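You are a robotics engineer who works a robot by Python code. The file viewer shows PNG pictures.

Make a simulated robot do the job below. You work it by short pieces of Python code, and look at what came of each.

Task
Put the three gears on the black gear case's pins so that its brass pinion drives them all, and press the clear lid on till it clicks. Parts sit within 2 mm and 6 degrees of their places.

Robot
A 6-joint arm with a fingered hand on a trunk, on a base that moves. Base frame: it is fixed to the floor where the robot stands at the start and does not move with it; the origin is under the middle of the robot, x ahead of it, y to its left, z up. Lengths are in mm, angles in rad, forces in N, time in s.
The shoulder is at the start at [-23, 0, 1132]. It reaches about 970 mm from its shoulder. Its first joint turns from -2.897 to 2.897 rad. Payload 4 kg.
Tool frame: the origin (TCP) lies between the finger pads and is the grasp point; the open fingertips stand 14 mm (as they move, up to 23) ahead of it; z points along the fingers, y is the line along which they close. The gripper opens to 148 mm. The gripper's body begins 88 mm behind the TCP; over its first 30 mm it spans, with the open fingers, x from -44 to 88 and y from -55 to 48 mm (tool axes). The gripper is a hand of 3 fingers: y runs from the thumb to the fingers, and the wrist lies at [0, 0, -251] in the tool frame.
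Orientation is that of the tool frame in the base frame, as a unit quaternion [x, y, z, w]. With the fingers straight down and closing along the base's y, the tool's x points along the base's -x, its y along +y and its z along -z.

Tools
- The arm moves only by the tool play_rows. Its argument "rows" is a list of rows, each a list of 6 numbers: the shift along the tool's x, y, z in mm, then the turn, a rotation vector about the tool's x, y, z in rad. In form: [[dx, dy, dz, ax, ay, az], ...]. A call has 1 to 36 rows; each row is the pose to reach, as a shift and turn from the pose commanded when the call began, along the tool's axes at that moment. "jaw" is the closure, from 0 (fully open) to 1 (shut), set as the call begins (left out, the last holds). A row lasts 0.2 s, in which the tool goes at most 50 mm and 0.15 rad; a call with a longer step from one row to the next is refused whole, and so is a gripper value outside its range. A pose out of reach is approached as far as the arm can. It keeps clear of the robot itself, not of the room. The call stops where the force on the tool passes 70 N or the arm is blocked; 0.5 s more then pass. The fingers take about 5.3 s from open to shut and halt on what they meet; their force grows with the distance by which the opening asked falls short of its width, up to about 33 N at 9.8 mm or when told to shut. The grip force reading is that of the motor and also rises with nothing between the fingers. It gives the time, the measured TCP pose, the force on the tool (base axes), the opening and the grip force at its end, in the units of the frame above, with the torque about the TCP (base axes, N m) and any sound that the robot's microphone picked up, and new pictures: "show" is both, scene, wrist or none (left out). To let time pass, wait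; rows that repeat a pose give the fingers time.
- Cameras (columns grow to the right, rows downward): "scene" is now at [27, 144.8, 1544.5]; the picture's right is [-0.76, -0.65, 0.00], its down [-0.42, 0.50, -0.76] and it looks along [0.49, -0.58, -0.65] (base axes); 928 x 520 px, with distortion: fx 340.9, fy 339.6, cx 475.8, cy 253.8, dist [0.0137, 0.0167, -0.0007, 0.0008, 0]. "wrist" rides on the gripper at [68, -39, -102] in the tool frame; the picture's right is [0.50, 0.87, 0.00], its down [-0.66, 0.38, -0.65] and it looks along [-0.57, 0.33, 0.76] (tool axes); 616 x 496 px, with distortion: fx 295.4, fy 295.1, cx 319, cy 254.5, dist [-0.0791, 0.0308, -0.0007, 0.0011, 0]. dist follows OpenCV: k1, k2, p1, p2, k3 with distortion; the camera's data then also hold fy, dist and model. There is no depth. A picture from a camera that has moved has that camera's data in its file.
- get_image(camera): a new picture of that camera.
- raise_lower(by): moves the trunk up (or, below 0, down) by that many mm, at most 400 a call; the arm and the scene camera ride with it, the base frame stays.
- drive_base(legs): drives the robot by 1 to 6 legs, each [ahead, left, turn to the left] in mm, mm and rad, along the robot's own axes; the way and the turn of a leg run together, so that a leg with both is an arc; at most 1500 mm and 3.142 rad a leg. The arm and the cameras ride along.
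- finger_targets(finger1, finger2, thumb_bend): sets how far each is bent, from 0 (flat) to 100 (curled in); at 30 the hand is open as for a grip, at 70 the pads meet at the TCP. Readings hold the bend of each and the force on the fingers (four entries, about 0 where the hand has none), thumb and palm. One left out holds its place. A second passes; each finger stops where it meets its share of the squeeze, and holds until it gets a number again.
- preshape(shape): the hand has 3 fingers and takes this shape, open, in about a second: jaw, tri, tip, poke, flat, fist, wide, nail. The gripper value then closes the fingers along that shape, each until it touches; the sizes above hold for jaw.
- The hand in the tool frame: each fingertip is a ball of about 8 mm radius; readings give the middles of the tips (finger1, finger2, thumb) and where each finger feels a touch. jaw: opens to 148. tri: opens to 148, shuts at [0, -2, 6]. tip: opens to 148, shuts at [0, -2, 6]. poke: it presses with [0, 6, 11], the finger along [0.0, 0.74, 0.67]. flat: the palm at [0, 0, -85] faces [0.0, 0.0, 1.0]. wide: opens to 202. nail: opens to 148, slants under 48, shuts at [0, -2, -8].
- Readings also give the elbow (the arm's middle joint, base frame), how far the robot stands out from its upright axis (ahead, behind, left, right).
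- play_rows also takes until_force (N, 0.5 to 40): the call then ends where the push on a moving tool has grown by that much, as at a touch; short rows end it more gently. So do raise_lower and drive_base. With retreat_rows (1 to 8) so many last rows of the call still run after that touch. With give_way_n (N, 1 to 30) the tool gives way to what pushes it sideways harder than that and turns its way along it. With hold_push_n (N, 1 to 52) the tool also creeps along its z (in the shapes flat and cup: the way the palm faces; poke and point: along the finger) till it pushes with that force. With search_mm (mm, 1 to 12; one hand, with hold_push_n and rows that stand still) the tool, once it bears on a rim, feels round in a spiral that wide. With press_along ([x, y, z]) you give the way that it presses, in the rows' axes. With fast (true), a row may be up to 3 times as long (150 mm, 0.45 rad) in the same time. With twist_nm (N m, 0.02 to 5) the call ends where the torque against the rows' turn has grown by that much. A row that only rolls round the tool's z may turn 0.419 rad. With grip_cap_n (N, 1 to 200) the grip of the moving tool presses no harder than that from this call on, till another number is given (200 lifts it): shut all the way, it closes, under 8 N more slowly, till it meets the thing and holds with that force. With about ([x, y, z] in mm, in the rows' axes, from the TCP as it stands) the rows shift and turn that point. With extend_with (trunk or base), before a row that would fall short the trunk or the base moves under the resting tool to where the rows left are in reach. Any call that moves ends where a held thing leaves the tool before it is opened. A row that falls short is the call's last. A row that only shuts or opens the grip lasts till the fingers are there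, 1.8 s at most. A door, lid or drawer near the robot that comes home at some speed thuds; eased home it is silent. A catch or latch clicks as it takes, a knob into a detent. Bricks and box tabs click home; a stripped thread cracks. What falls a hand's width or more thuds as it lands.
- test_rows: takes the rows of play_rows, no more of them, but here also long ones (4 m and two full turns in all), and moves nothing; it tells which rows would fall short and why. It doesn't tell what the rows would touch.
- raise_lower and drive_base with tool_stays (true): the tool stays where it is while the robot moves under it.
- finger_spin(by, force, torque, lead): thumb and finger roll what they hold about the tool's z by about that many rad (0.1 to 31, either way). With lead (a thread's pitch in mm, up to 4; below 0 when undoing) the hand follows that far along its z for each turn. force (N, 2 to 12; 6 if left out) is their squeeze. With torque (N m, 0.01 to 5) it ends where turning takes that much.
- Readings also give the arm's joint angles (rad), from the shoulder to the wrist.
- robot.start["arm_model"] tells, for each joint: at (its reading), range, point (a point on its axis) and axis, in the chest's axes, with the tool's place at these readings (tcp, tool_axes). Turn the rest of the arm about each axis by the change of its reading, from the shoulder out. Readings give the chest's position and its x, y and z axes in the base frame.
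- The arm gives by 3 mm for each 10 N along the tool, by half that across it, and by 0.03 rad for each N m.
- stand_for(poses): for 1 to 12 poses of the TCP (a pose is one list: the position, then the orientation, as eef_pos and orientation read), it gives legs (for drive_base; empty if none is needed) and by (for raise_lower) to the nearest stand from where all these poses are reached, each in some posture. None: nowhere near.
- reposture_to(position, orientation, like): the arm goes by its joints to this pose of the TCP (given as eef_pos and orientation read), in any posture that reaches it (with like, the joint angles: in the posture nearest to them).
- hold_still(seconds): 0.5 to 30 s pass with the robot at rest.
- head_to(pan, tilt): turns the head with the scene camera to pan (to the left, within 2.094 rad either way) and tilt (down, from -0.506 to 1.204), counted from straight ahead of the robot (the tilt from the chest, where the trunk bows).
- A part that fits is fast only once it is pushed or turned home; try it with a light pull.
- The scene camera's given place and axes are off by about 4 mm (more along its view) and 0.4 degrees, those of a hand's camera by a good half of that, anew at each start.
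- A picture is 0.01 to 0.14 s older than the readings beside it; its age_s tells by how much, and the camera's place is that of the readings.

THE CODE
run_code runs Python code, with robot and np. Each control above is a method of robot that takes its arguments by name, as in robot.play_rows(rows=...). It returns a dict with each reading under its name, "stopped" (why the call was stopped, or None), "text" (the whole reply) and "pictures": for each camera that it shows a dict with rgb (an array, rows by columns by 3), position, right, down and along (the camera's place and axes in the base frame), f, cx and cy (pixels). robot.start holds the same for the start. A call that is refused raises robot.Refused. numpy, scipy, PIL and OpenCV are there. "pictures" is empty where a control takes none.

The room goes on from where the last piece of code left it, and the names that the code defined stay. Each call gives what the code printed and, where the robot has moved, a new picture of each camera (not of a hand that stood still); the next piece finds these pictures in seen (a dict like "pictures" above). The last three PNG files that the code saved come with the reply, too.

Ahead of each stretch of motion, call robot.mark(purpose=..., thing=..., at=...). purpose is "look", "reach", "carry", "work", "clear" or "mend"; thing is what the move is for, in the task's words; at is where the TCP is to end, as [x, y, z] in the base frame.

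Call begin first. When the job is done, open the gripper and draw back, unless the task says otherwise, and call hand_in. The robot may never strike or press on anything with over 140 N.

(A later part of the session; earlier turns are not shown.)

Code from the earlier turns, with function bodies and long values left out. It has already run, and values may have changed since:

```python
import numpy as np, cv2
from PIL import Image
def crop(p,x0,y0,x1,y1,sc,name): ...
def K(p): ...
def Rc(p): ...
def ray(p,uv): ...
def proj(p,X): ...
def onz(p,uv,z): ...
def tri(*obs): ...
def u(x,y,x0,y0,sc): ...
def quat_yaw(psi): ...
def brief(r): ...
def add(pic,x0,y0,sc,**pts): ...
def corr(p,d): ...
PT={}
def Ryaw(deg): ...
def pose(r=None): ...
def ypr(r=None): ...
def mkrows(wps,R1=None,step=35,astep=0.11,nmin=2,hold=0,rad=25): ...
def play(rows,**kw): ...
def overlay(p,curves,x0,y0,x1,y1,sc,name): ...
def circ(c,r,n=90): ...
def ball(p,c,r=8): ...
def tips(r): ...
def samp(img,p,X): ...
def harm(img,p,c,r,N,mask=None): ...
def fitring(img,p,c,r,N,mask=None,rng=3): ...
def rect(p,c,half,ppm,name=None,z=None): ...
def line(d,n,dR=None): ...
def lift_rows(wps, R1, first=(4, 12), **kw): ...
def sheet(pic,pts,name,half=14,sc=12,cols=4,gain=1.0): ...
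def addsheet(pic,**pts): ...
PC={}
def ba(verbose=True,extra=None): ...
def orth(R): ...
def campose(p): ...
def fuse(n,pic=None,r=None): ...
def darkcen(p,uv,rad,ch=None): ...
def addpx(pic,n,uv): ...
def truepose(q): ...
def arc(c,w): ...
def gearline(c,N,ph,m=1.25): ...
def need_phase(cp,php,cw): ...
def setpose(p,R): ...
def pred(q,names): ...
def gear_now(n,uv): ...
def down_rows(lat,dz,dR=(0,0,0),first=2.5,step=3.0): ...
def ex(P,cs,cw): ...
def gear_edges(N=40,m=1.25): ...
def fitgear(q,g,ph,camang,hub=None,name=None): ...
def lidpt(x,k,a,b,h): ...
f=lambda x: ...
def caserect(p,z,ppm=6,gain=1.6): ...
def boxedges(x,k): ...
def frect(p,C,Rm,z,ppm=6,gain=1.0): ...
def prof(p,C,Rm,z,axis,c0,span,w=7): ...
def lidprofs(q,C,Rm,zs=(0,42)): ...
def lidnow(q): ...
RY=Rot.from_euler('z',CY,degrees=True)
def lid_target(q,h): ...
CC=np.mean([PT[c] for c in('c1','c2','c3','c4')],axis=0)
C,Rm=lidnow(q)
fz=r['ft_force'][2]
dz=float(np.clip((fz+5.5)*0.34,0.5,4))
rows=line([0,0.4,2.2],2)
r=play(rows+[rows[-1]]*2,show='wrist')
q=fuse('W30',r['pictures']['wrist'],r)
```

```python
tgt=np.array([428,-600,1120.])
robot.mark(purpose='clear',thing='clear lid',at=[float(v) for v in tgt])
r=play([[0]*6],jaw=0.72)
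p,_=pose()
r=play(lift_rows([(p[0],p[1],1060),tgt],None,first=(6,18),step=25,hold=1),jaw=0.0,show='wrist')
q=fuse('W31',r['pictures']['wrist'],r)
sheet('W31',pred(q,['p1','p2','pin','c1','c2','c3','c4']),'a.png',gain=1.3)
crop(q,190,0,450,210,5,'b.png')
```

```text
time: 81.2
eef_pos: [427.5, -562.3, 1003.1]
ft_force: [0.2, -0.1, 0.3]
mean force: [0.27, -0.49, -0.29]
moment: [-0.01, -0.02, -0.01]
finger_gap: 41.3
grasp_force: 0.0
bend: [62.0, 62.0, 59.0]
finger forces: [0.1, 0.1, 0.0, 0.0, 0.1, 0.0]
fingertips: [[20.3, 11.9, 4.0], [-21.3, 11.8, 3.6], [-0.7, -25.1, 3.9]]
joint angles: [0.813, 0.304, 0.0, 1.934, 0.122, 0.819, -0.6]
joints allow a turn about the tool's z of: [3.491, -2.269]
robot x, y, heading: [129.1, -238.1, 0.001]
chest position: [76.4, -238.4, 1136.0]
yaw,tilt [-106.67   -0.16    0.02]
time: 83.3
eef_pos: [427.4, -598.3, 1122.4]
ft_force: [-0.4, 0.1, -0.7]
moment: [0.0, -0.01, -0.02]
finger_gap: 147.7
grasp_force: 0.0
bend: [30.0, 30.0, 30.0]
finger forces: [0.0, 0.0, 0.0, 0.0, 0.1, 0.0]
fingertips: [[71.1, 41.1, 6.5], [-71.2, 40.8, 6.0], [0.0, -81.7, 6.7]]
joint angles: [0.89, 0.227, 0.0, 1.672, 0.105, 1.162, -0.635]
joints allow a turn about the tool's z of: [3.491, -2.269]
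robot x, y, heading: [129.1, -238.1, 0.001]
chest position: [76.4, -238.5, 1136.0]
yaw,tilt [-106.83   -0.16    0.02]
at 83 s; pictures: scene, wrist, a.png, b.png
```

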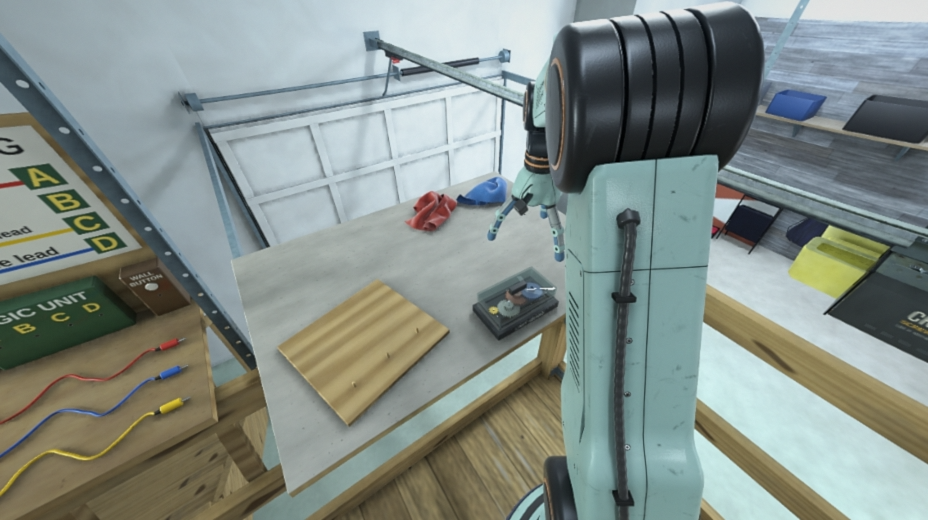

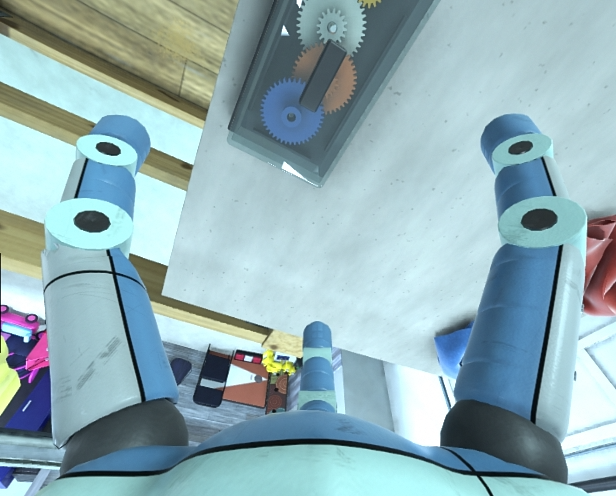

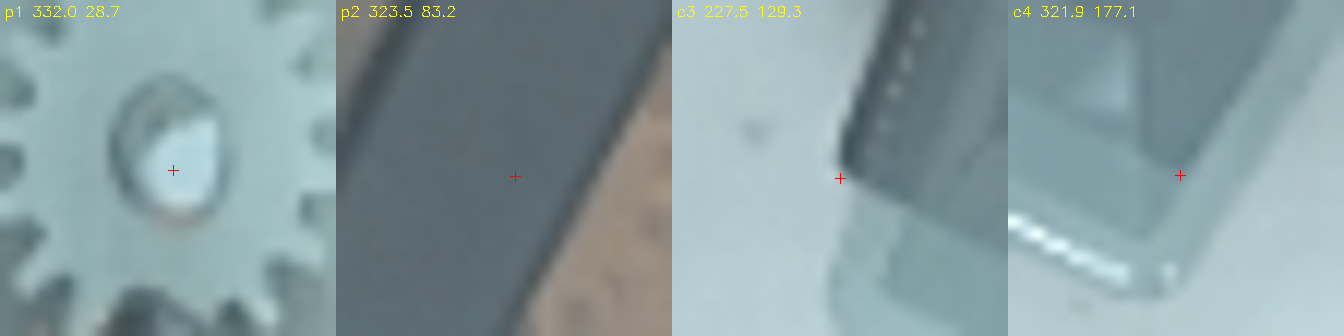

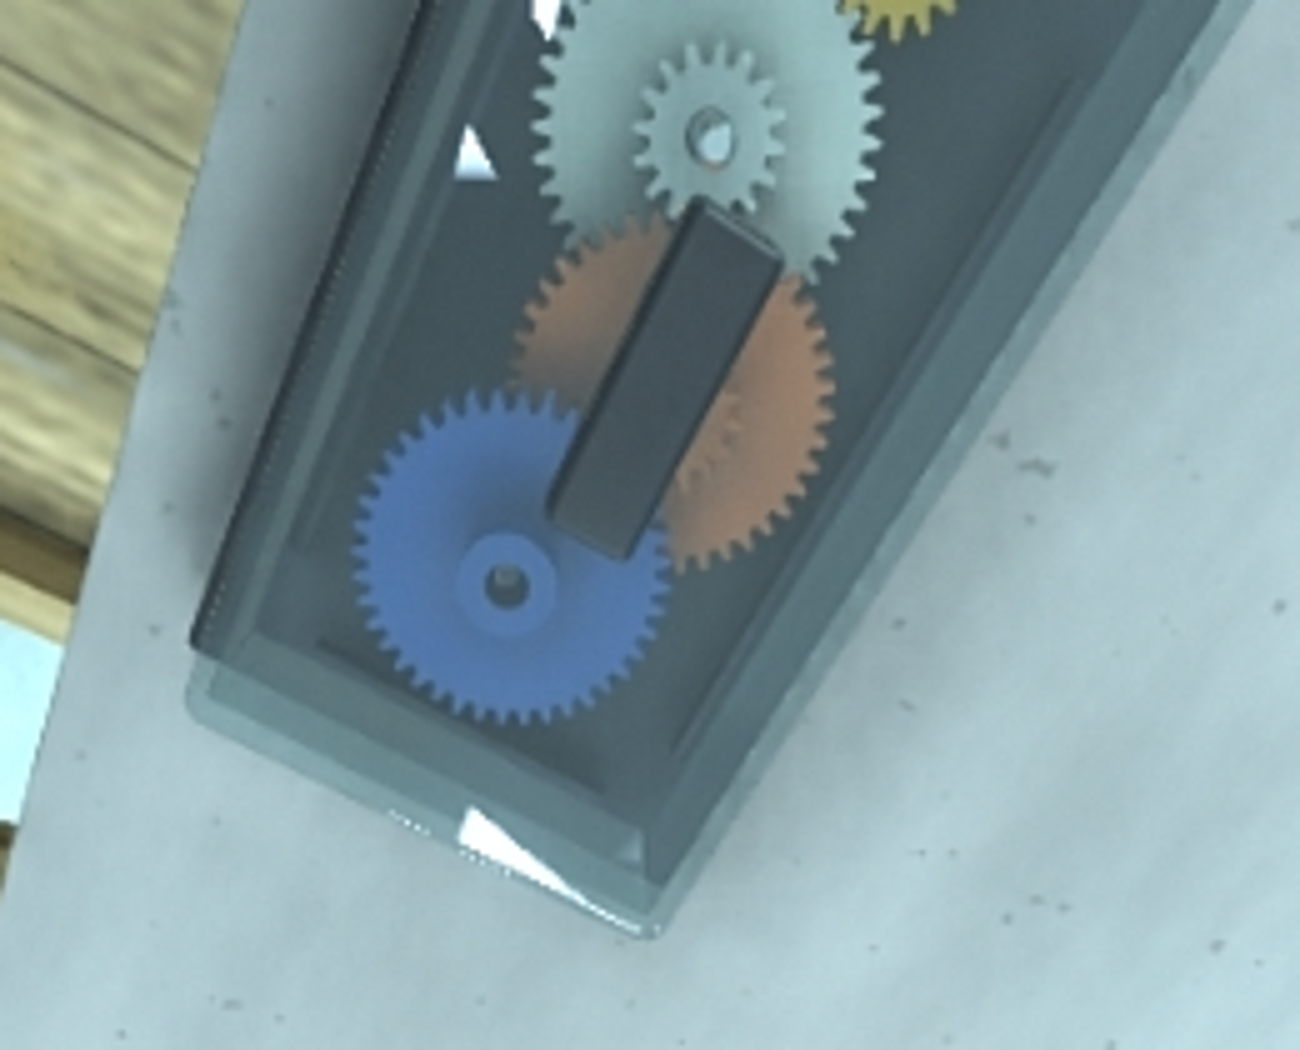

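```python
addsheet('W31',p1=(178,167),c3=(841,173),c4=(1184,174))
sol=ba(False,extra=ex);q=PC['W31']
CC=np.mean([PT[c] for c in('c1','c2','c3','c4')],axis=0);FL=CC[2]
for z in(0,42):
    for ax,c0,sp in((0,-43,(-50,-30)),(0,-43,(0,20)),(0,43,(-50,-30)),(0,43,(20,40)),(1,-80,(-30,-10)),(1,-80,(-5,8))): print(z,ax,c0,sp,prof(q,CC,RY,z,ax,c0,sp,5))
for ax,c0,sp in((0,-7,(-15,15)),(0,7,(-15,15)),(1,-22,(-4,4)),(1,22,(-4,4))): print('handle',ax,c0,prof(q,CC,RY,58,ax,c0,sp,4))
print('blue',onz(q,u(507,586,190,0,5),FL+36)-PT['p3'],fitring(q['rgb'][...,2].astype(float),q,np.r_[PT['p3'][:2],FL+26],24.8,40,~arc(54,50),rng=1.5)[0]-PT['p3'])
print('orange',fitring(q['rgb'][...,0].astype(float)-q['rgb'][...,2],q,np.r_[PT['p2'][:2],FL+17],24.8,40,arc(-10,55)|arc(145,35),rng=1.5)[0]-PT['p2'])
print('white',fitring(q['rgb'][...,1].astype(float),q,np.r_[PT['p1'][:2],FL+18],10,16,~arc(-86,30),rng=1.5)[0]-PT['p1'])
Image.fromarray(frect(q,CC,RY,0,gain=1.4)).save('a.png')
```

```text
calS [ 2.42 -0.23 -4.5 ] [ 0.19 -0.01  0.19] calW [ 0.78  1.2  -1.19] [0.1  0.14 0.31] sdW [0.29 0.66 0.71] [0.06 0.06 0.06] rms px 0.20336310794509596
0 0 -43 (-50, -30) [(-45.3, 25), (-42.1, -29), (-39.5, 6)]
0 0 -43 (0, 20) [(-47.7, 7), (-45.3, 28), (-42.1, -31), (-39.0, 72)]
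0 0 43 (-50, -30) [(38.7, 21), (40.3, -6), (42.2, 20)]
0 0 43 (20, 40) [(38.9, 19), (40.4, -6), (42.2, 22)]
0 1 -80 (-30, -10) [(-78.5, -17), (-76.1, -18)]
0 1 -80 (-5, 8) [(-78.5, -15), (-76.2, -17)]
42 0 -43 (-50, -30) [(-47.1, -78), (-45.2, 25), (-41.6, 25), (-38.8, -31)]
42 0 -43 (0, 20) [(-47.1, -63), (-45.3, 35), (-43.7, 8), (-41.6, 32), (-38.9, -34)]
42 0 43 (-50, -30) [(40.8, 46), (44.9, 27)]
42 0 43 (20, 40) [(39.6, -6), (41.0, 57), (44.9, 38)]
42 1 -80 (-30, -10) [(-81.1, -36), (-76.2, -31)]
42 1 -80 (-5, 8) [(-81.7, -10), (-80.8, 7), (-80.1, -20), (-79.1, 25), (-76.2, -17)]
handle 0 -7 [(-7.6, -62), (-5.8, 36)]
handle 0 7 [(5.6, -24), (6.8, 81)]
handle 1 -22 [(-22.2, -30), (-20.7, -13)]
handle 1 22 [(20.7, 78), (21.5, -44), (22.3, 42), (23.7, 54), (24.8, -19)]
blue [ 0.66 -0.48  6.08] [ 0.69 -0.58 -3.92]
orange [  0.01  -0.14 -12.95]
white [ -0.25   0.24 -11.92]
at 83 s; pictures: a.png
```

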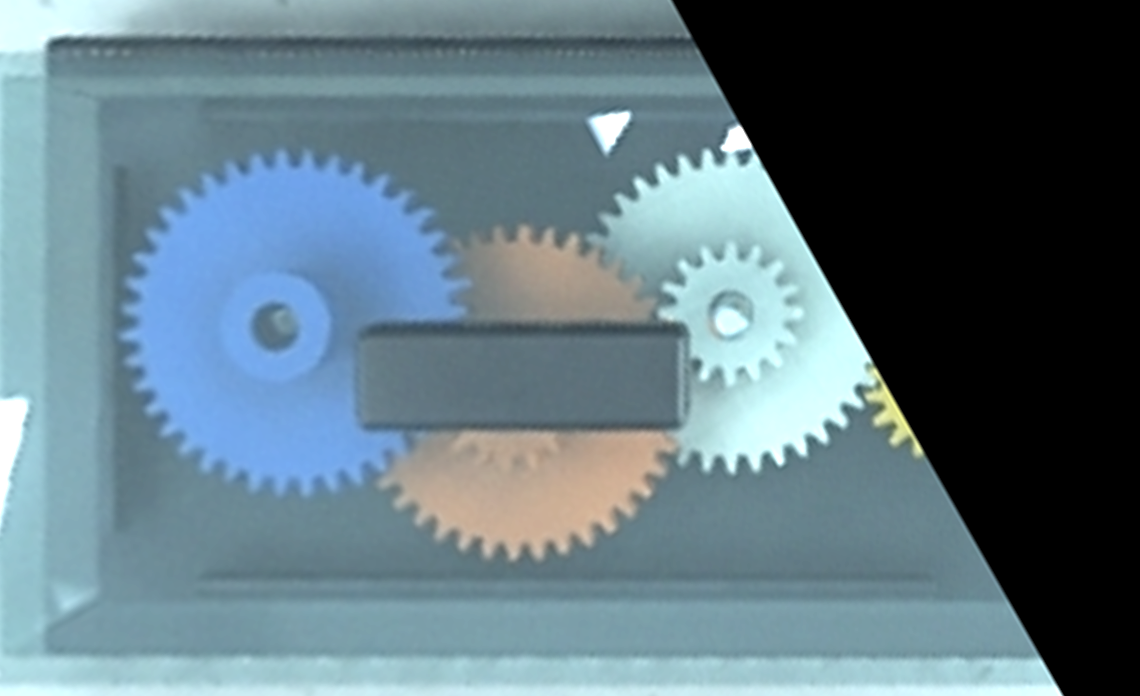

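Request:
hand_in()

```text
Handed in.
```

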